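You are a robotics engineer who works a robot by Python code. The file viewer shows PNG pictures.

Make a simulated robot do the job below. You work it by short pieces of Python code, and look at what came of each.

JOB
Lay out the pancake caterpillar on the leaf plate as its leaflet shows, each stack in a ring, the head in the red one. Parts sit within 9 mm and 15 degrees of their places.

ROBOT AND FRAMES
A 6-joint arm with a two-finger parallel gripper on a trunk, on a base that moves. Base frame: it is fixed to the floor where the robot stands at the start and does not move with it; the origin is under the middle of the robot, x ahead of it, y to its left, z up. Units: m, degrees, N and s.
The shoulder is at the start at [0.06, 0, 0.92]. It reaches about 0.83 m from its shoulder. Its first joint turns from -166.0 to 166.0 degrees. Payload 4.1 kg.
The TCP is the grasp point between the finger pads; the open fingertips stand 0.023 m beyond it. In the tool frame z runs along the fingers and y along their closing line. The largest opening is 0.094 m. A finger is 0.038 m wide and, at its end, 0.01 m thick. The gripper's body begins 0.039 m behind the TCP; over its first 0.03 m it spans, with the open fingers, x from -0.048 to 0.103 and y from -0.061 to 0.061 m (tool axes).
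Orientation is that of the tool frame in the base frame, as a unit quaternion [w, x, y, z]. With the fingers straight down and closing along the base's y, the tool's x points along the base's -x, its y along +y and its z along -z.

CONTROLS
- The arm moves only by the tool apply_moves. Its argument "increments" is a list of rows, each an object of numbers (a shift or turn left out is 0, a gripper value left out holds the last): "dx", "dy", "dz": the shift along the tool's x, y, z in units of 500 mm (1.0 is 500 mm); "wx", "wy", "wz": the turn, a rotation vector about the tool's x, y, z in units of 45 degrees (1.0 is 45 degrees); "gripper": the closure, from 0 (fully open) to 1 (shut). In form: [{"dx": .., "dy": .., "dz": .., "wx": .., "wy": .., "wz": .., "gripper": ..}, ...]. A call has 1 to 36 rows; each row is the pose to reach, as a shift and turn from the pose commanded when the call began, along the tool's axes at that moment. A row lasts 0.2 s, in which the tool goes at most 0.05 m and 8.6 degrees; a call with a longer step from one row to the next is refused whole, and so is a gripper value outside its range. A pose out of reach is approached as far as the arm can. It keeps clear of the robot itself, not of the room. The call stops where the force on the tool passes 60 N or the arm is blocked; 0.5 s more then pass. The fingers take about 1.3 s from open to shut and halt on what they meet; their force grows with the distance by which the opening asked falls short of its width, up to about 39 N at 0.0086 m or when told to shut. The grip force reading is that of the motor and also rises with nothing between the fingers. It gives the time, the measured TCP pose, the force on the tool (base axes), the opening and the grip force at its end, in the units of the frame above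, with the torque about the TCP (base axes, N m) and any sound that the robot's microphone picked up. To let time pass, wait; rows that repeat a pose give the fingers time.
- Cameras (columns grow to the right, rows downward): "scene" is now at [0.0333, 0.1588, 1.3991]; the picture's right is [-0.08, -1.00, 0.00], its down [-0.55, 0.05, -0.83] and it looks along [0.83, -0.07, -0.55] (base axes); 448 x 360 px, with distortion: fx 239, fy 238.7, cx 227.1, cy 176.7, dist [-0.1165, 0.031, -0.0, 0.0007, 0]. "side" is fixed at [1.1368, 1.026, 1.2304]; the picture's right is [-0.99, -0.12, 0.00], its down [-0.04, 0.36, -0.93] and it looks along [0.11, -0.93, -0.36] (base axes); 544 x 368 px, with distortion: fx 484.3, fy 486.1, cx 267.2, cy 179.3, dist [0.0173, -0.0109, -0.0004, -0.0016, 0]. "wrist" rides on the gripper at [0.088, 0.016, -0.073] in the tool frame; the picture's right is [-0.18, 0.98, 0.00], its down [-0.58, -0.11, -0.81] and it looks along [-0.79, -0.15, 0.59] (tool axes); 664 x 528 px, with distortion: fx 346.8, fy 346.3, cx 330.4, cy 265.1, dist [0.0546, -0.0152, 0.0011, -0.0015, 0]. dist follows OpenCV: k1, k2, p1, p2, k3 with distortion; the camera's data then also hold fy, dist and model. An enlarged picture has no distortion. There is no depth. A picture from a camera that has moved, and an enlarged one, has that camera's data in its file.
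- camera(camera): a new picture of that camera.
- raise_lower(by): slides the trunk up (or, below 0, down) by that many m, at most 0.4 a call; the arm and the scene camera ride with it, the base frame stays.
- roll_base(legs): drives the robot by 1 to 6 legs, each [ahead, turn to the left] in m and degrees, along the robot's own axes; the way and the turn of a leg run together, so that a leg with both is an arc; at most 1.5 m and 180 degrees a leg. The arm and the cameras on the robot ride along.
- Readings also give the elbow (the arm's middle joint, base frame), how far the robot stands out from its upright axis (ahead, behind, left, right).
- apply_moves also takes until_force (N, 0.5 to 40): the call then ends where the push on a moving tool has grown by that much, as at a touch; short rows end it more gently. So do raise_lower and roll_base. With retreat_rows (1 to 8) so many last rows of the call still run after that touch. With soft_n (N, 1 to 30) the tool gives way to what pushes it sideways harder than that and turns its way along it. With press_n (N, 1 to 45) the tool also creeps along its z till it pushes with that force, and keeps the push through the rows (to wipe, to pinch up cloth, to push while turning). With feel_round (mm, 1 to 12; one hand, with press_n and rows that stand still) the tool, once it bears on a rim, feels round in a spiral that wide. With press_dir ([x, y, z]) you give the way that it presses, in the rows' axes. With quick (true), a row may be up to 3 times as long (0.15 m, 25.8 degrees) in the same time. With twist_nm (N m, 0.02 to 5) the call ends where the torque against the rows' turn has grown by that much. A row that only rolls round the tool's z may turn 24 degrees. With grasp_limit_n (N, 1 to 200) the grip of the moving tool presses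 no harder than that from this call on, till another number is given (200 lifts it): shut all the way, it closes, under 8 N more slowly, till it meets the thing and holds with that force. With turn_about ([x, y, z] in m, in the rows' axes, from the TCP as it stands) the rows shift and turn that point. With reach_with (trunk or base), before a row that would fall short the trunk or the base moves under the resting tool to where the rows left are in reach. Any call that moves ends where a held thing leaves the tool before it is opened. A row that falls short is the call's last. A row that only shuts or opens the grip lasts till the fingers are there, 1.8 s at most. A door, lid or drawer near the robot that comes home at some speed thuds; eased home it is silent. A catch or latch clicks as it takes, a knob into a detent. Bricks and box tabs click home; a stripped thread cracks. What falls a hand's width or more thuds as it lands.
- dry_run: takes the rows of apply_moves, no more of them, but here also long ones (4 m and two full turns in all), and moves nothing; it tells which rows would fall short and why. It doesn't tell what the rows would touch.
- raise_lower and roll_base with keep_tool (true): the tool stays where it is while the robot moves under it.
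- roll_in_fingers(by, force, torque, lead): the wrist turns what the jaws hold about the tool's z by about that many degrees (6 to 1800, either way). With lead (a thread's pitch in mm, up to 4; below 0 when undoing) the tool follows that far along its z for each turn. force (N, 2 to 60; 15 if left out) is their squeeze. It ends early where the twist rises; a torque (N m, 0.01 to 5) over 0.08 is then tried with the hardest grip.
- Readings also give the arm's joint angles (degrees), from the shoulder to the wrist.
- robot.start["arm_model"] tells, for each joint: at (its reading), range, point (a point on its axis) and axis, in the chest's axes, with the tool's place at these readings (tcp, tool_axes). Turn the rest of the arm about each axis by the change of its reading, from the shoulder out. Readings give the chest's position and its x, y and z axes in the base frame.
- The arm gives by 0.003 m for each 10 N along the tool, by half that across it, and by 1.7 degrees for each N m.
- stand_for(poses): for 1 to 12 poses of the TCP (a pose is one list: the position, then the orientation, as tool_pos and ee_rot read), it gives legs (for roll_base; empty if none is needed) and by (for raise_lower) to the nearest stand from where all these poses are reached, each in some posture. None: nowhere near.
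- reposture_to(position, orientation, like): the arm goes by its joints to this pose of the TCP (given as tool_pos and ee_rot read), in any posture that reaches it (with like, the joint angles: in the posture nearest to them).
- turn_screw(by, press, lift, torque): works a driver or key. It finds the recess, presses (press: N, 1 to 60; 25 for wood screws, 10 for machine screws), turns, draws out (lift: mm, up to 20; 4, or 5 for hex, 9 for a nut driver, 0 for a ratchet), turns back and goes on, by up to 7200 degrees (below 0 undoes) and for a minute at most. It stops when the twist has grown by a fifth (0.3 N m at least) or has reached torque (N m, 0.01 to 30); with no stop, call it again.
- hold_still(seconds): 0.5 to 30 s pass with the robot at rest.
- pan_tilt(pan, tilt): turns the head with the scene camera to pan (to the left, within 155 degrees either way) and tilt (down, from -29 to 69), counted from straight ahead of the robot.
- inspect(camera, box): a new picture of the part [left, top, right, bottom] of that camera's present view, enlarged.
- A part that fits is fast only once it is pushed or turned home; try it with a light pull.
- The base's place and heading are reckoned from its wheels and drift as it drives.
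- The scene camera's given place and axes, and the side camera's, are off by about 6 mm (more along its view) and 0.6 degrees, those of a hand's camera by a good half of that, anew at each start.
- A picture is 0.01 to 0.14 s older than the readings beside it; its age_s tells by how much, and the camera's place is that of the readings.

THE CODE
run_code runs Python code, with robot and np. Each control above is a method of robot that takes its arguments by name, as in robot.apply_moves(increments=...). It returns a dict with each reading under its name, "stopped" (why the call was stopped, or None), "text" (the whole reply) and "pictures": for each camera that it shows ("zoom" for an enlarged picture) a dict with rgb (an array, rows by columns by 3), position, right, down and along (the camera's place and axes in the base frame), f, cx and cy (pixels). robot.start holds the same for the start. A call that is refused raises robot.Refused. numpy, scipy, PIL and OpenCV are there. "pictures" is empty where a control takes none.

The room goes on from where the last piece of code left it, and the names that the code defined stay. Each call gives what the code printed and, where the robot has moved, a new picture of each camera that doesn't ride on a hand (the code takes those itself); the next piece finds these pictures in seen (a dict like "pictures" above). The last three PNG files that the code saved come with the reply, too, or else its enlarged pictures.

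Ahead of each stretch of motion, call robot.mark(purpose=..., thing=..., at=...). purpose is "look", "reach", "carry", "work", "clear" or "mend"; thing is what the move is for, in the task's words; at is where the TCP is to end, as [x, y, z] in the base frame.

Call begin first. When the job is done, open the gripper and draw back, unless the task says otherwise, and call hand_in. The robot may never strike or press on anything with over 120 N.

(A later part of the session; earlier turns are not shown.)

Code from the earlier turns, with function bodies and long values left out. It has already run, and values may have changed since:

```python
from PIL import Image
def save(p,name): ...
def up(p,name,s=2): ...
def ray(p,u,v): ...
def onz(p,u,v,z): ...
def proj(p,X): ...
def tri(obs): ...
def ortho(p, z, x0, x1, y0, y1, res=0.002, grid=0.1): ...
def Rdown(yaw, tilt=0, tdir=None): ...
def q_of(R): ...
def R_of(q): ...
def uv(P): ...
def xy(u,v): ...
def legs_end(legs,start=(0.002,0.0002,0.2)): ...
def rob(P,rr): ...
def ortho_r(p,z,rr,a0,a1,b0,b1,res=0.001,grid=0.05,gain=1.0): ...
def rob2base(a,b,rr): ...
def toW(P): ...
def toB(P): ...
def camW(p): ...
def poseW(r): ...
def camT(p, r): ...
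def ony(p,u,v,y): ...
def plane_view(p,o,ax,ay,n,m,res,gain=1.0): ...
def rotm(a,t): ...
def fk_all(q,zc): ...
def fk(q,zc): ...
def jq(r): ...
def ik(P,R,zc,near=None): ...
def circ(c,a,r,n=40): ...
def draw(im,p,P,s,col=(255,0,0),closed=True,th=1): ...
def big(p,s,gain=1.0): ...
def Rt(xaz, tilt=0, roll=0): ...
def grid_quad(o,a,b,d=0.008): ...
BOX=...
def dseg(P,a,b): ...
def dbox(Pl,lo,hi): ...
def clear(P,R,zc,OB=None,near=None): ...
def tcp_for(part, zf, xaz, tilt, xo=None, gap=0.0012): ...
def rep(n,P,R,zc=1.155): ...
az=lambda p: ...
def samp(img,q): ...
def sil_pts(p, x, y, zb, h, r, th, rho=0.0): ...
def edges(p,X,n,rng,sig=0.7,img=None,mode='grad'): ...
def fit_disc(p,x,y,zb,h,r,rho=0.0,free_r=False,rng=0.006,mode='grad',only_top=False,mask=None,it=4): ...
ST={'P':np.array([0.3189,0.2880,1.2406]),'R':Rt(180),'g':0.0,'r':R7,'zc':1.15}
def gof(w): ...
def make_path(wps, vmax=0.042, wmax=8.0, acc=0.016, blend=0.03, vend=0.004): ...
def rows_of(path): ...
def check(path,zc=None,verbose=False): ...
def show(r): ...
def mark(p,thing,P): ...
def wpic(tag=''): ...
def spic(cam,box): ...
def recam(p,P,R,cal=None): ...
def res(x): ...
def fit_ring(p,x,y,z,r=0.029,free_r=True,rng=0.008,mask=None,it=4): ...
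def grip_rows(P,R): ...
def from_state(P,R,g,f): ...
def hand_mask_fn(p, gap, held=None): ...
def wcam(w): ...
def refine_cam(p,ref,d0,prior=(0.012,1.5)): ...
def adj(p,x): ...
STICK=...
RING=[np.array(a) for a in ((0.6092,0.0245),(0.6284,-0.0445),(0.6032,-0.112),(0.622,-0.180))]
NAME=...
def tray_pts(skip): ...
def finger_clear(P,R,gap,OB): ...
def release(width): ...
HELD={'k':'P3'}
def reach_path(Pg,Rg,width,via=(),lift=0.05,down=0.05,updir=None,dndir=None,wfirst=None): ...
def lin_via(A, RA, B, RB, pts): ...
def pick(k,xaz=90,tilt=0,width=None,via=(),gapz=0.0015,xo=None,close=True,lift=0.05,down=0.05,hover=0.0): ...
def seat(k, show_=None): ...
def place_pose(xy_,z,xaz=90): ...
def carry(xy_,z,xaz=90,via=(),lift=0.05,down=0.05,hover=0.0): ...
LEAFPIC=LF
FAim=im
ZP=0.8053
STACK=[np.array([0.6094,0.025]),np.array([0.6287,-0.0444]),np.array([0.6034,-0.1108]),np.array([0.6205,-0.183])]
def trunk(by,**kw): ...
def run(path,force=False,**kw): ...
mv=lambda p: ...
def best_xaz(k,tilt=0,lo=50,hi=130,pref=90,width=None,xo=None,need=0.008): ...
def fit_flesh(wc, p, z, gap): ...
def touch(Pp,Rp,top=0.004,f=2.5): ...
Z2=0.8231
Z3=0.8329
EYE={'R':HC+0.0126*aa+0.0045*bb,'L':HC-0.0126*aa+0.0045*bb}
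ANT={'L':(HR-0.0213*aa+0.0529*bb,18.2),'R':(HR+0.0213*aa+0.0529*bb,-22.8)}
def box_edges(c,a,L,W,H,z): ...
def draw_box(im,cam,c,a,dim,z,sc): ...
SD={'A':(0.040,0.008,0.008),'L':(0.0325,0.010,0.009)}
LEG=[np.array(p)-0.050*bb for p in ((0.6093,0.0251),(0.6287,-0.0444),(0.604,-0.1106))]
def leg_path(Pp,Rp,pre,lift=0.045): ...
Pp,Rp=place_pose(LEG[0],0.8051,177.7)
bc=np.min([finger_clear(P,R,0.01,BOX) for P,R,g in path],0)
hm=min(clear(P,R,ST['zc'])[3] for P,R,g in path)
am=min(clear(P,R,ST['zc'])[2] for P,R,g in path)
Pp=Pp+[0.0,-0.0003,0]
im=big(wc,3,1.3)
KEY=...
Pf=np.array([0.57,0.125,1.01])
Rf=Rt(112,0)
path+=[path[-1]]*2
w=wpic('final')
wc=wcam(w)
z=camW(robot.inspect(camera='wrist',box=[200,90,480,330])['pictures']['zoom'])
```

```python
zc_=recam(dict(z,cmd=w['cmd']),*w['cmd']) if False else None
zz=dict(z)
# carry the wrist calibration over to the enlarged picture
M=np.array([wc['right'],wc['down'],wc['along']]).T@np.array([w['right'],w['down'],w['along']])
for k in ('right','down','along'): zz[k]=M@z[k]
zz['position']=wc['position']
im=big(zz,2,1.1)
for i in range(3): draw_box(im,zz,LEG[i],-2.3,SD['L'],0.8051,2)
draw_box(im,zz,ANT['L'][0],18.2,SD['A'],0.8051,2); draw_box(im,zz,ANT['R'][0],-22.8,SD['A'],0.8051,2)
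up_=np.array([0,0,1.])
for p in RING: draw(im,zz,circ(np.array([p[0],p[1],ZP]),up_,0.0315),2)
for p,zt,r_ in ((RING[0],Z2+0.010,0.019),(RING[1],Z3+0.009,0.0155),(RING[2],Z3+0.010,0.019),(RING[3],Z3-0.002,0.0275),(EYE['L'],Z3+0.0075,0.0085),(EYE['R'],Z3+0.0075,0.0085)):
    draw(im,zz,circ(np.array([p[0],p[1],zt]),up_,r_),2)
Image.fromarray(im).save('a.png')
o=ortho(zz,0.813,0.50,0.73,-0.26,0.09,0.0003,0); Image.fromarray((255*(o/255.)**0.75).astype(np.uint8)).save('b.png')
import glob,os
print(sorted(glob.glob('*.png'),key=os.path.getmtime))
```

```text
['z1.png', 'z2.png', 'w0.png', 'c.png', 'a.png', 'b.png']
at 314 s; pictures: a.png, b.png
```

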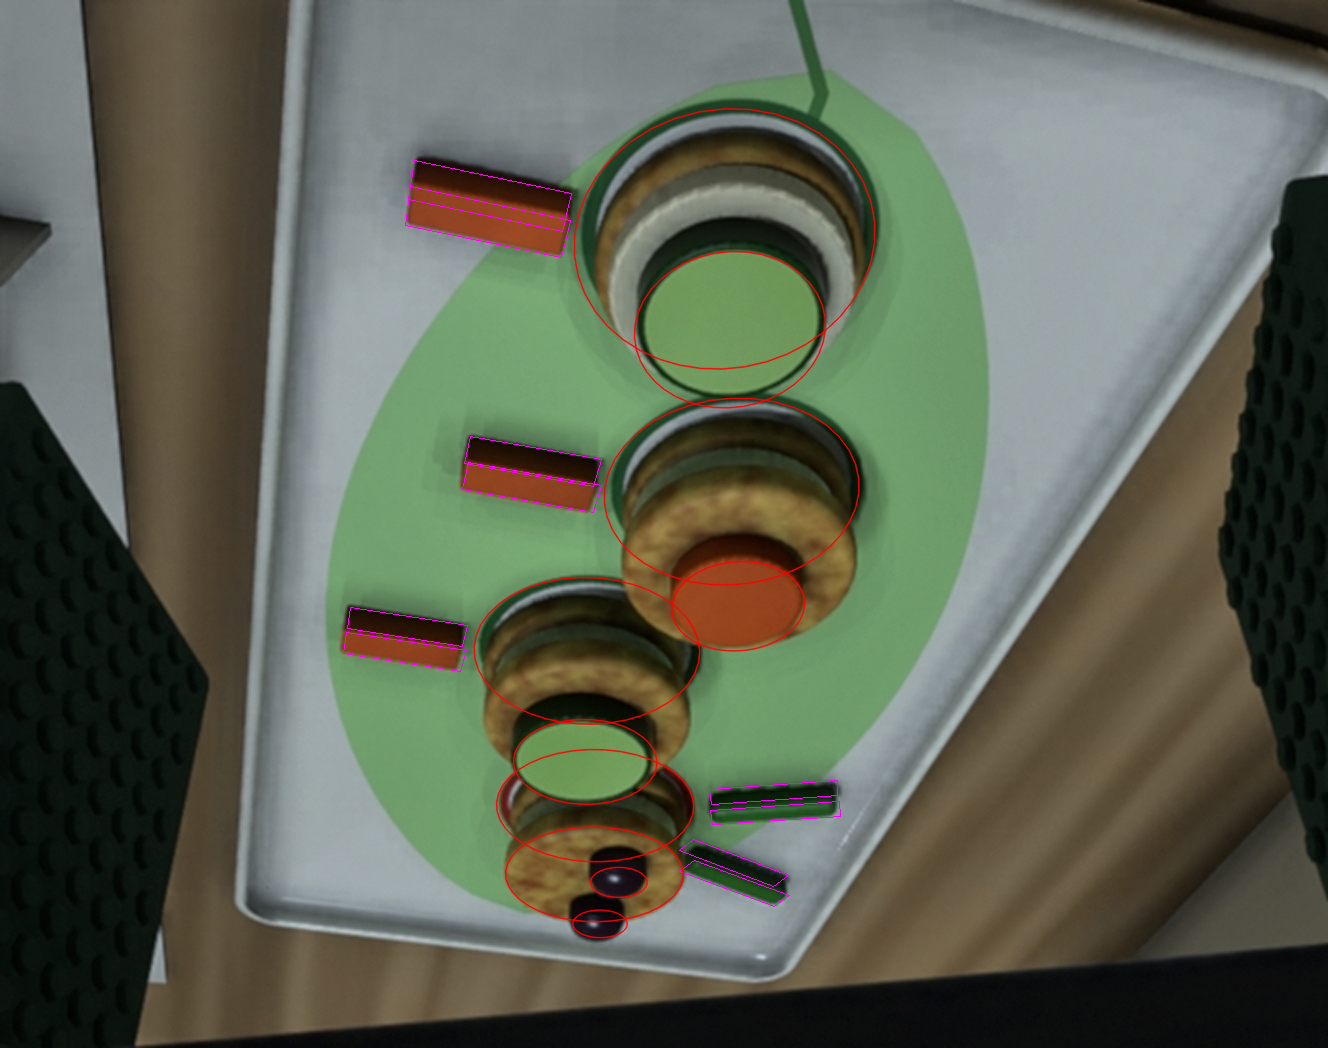

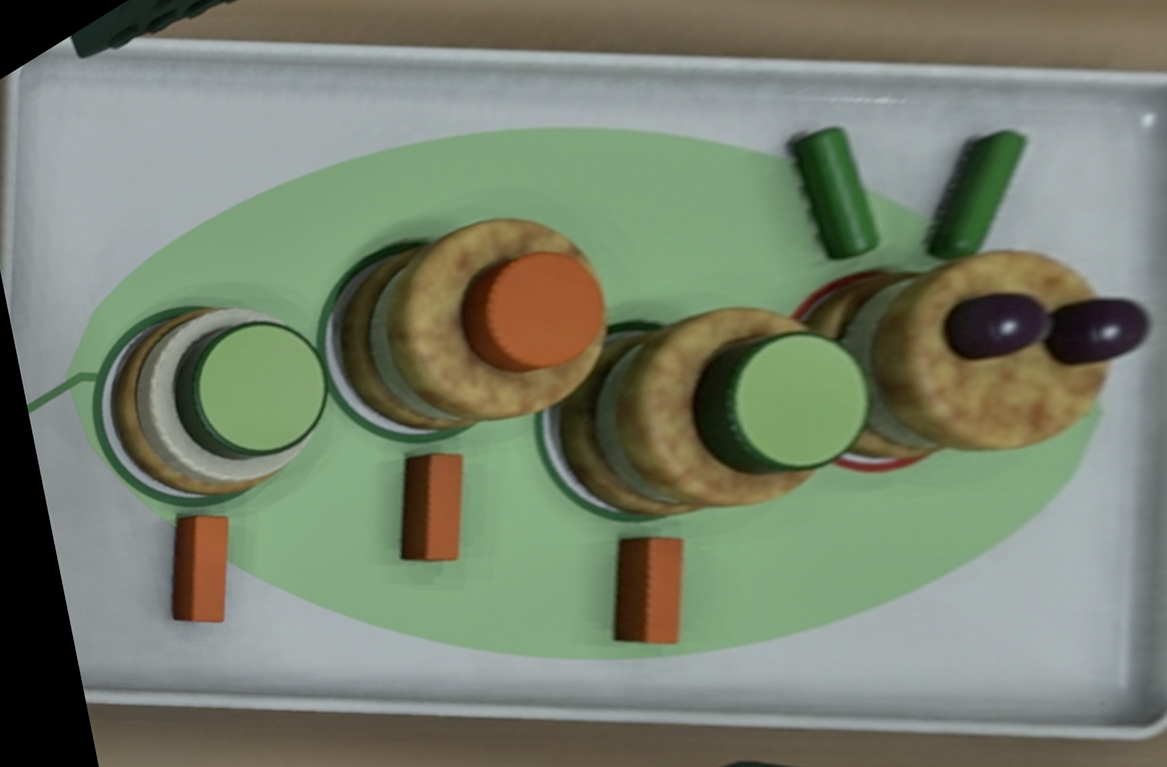

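```python
c=[]
for n,v in list(globals().items()):
    if isinstance(v,dict) and 'rgb' in v: c.append((n,v['rgb'].shape,round(float(v['f']))))
    elif isinstance(v,np.ndarray) and v.ndim==3 and v.shape[2]==3 and v.dtype==np.uint8: c.append((n,v.shape))
    elif isinstance(v,(list,tuple)) and len(v) and isinstance(v[0],dict) and 'rgb' in v[0]: c.append((n,len(v)))
    elif isinstance(v,dict) and len(v) and all(isinstance(x,dict) and 'rgb' in x for x in v.values()): c.append((n,list(v)))
print(c)
s=spic('scene',[238,170,290,230]); Image.fromarray(big(s,2,1.1)).save('a.png')
s=spic('scene',[310,170,375,225]); Image.fromarray(big(s,2,1.1)).save('b.png')
s=spic('side',[310,170,410,235]); Image.fromarray(big(s,2,1.2)).save('c.png')
```

```text
[('seen', ['scene', 'side']), ('S0', (360, 448, 3), 239), ('D0', (368, 544, 3), 484), ('b', (601, 600, 3)), ('zz', (524, 664, 3), 762), ('S1', (360, 448, 3), 239), ('S2', (360, 448, 3), 239), ('ZL0', (358, 448, 3), 835), ('ZB0', (358, 448, 3), 686), ('S3', (360, 448, 3), 239), ('W3', (528, 664, 3), 347), ('Z3b', (358, 448, 3), 415), ('z', (524, 664, 3), 762), ('Z4', (358, 448, 3), 565), ('Z4b', (358, 448, 3), 501), ('W4', (528, 664, 3), 347), ('S4', (360, 448, 3), 239), ('Z4c', (358, 448, 3), 485), ('Z5', (358, 448, 3), 565), ('Z5b', (358, 448, 3), 501), ('W5', (528, 664, 3), 347), ('S5', (360, 448, 3), 239), ('Z5c', (358, 448, 3), 511), ('Z6', (358, 448, 3), 565), ('Z6c', (358, 448, 3), 478), ('S7', (360, 448, 3), 239), ('W7', (528, 664, 3), 347), ('H7', (358, 448, 3), 570), ('Wz7', (524, 664, 3), 559), ('Dz', (371, 544, 3), 813), ('WT', (528, 664, 3), 347), ('im', (1048, 1328, 3)), ('Dc', (371, 544, 3), 2409), ('Wl', (524, 664, 3), 774), ('S7w', (360, 448, 3), 239), ('o', (767, 1167, 3)), ('sd', (371, 544, 3), 803), ('w', (528, 664,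 3), 347), ('cam', (371, 544, 3), 813), ('Dq', (371, 544, 3), 1465), ('LOG', 65), ('FA1', (358, 448, 3), 1644), ('za', (524, 664, 3), 1519), ('zb', (524, 664, 3), 1526), ('ZS', (371, 544, 3), 3009), ('wc', (528, 664, 3), 347), ('w7c', (528, 664, 3), 347), ('w7z', (524, 664, 3), 559), ('Hn', (358, 448, 3), 1532), ('Dn', (371, 544, 3), 813), ('FA2', (358, 448, 3), 1670), ('wd', (528, 664, 3), 347), ('wdc', (528, 664, 3), 347), ('Dp', (371, 544, 3), 2928), ('LEAFPIC', (358, 448, 3), 704), ('FAim', (880, 1500, 3)), ('Dbefore', (371, 544, 3), 813), ('Dafter', (371, 544, 3), 813), ('zg', (524, 664, 3), 1652), ('zg2', (524, 664, 3), 1652), ('zb_', (371, 544, 3), 5501), ('s', (358, 448, 3), 2074), ('sa', (358, 448, 3), 631), ('sda', (371, 544, 3), 910), ('sd2', (371, 544, 3), 860), ('s2', (358, 448, 3), 1661)]
at 314 s; pictures: a.png, b.png, c.png
```

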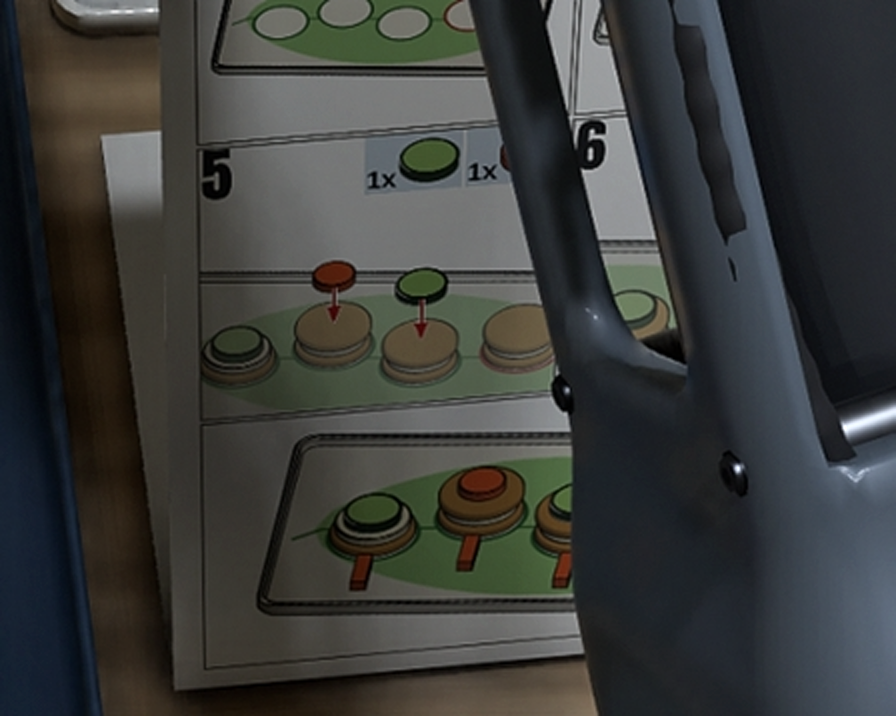

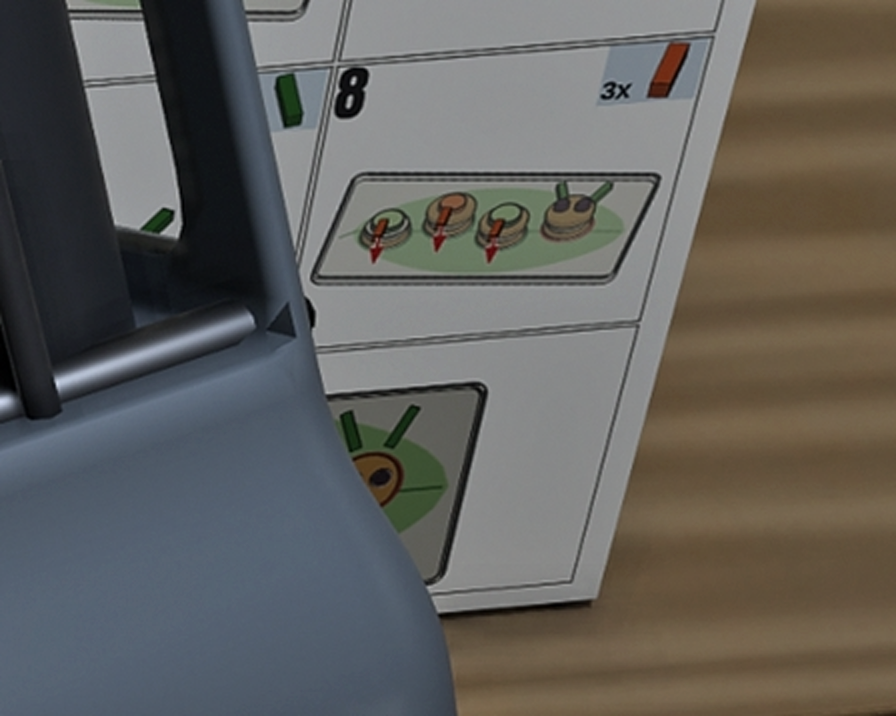

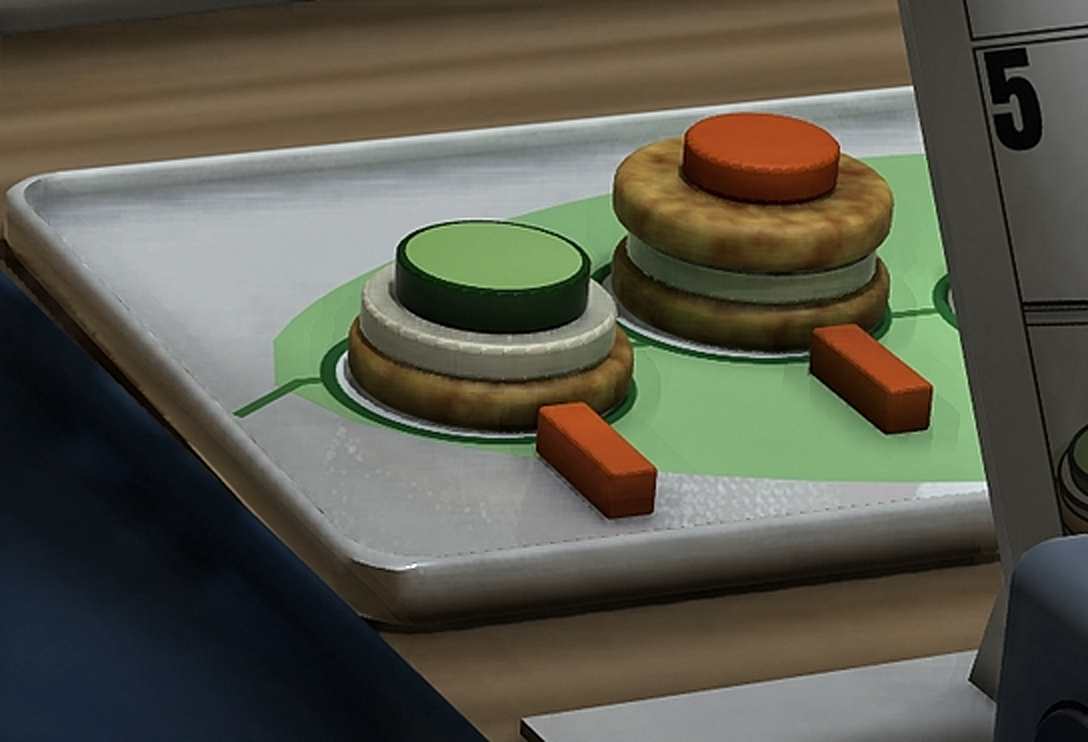

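```python
Image.fromarray(FAim).save('a.png')
Image.fromarray(big(LEAFPIC,3,1.1)).save('b.png')
```

```text
at 314 s; pictures: a.png, b.png
```

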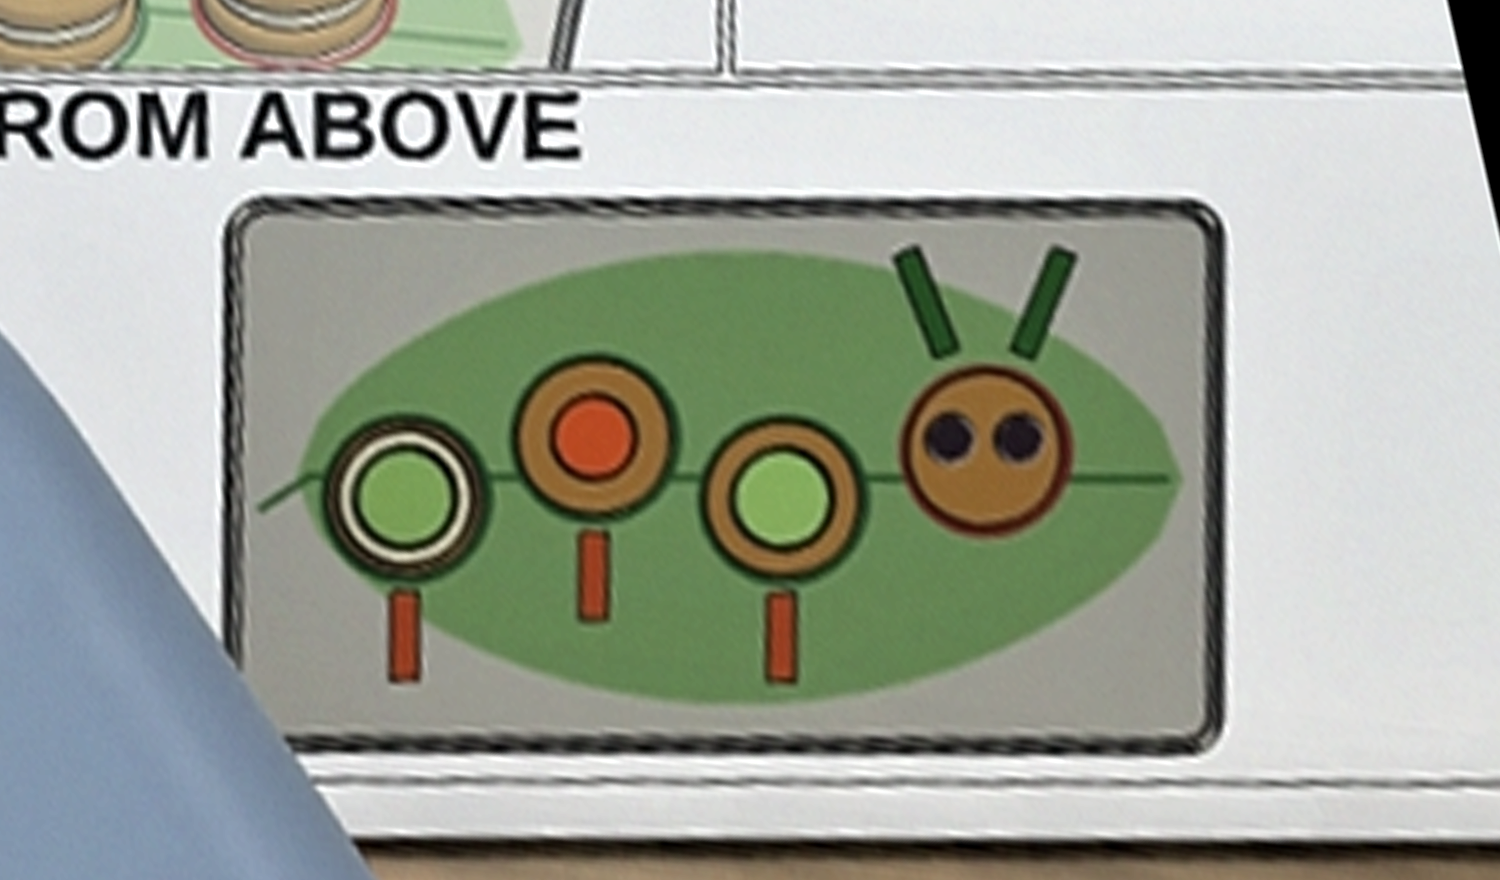

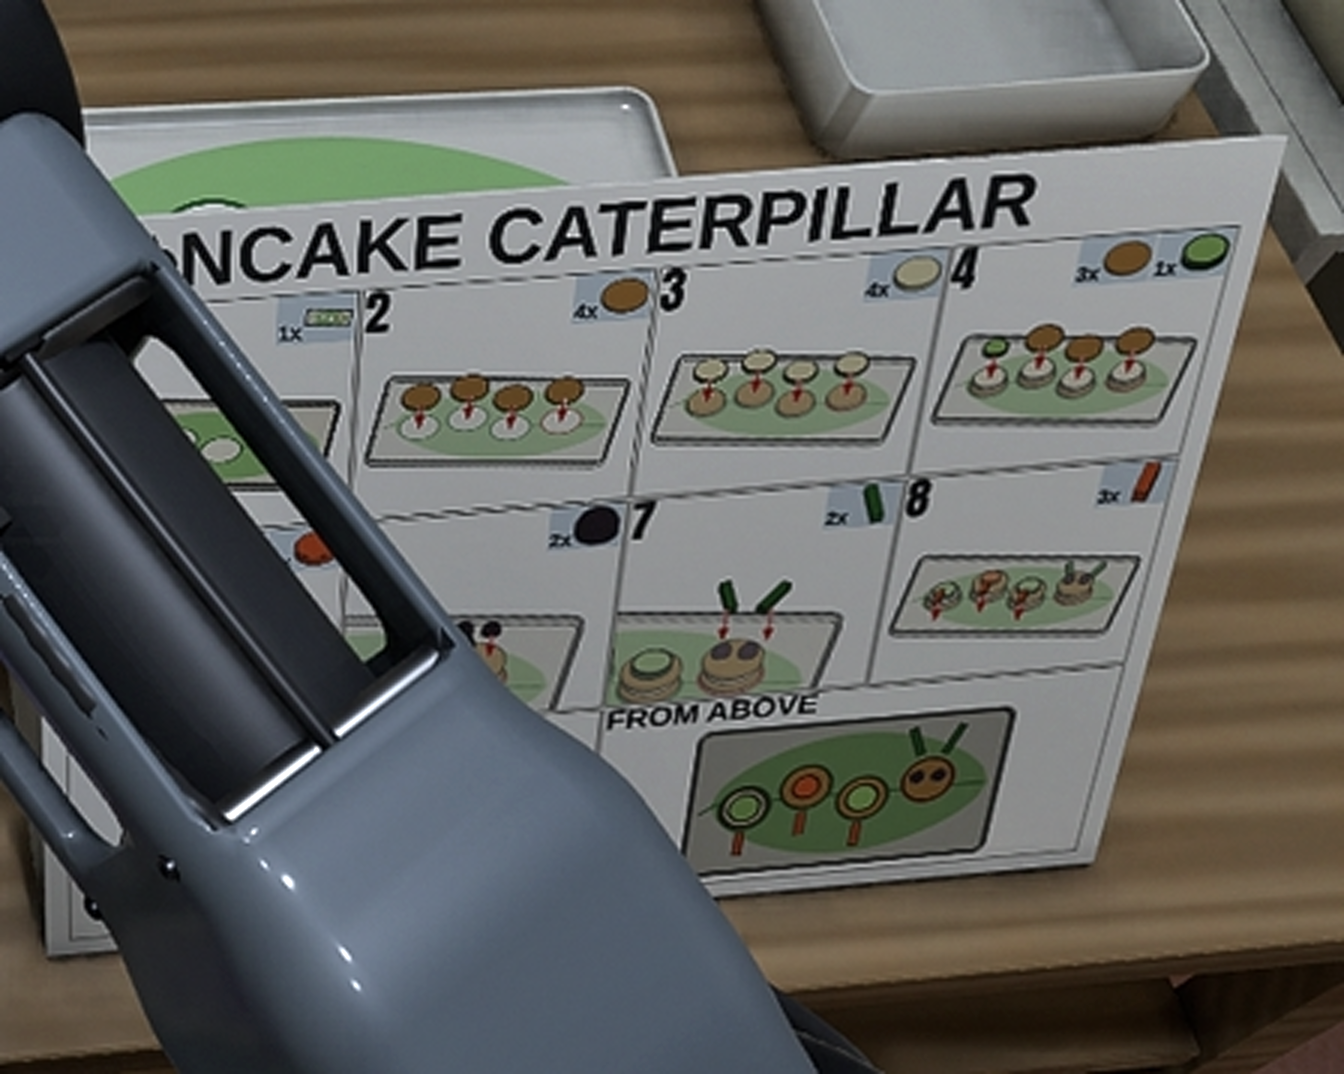

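Request:
hand_in()

```text
Handed in.
```

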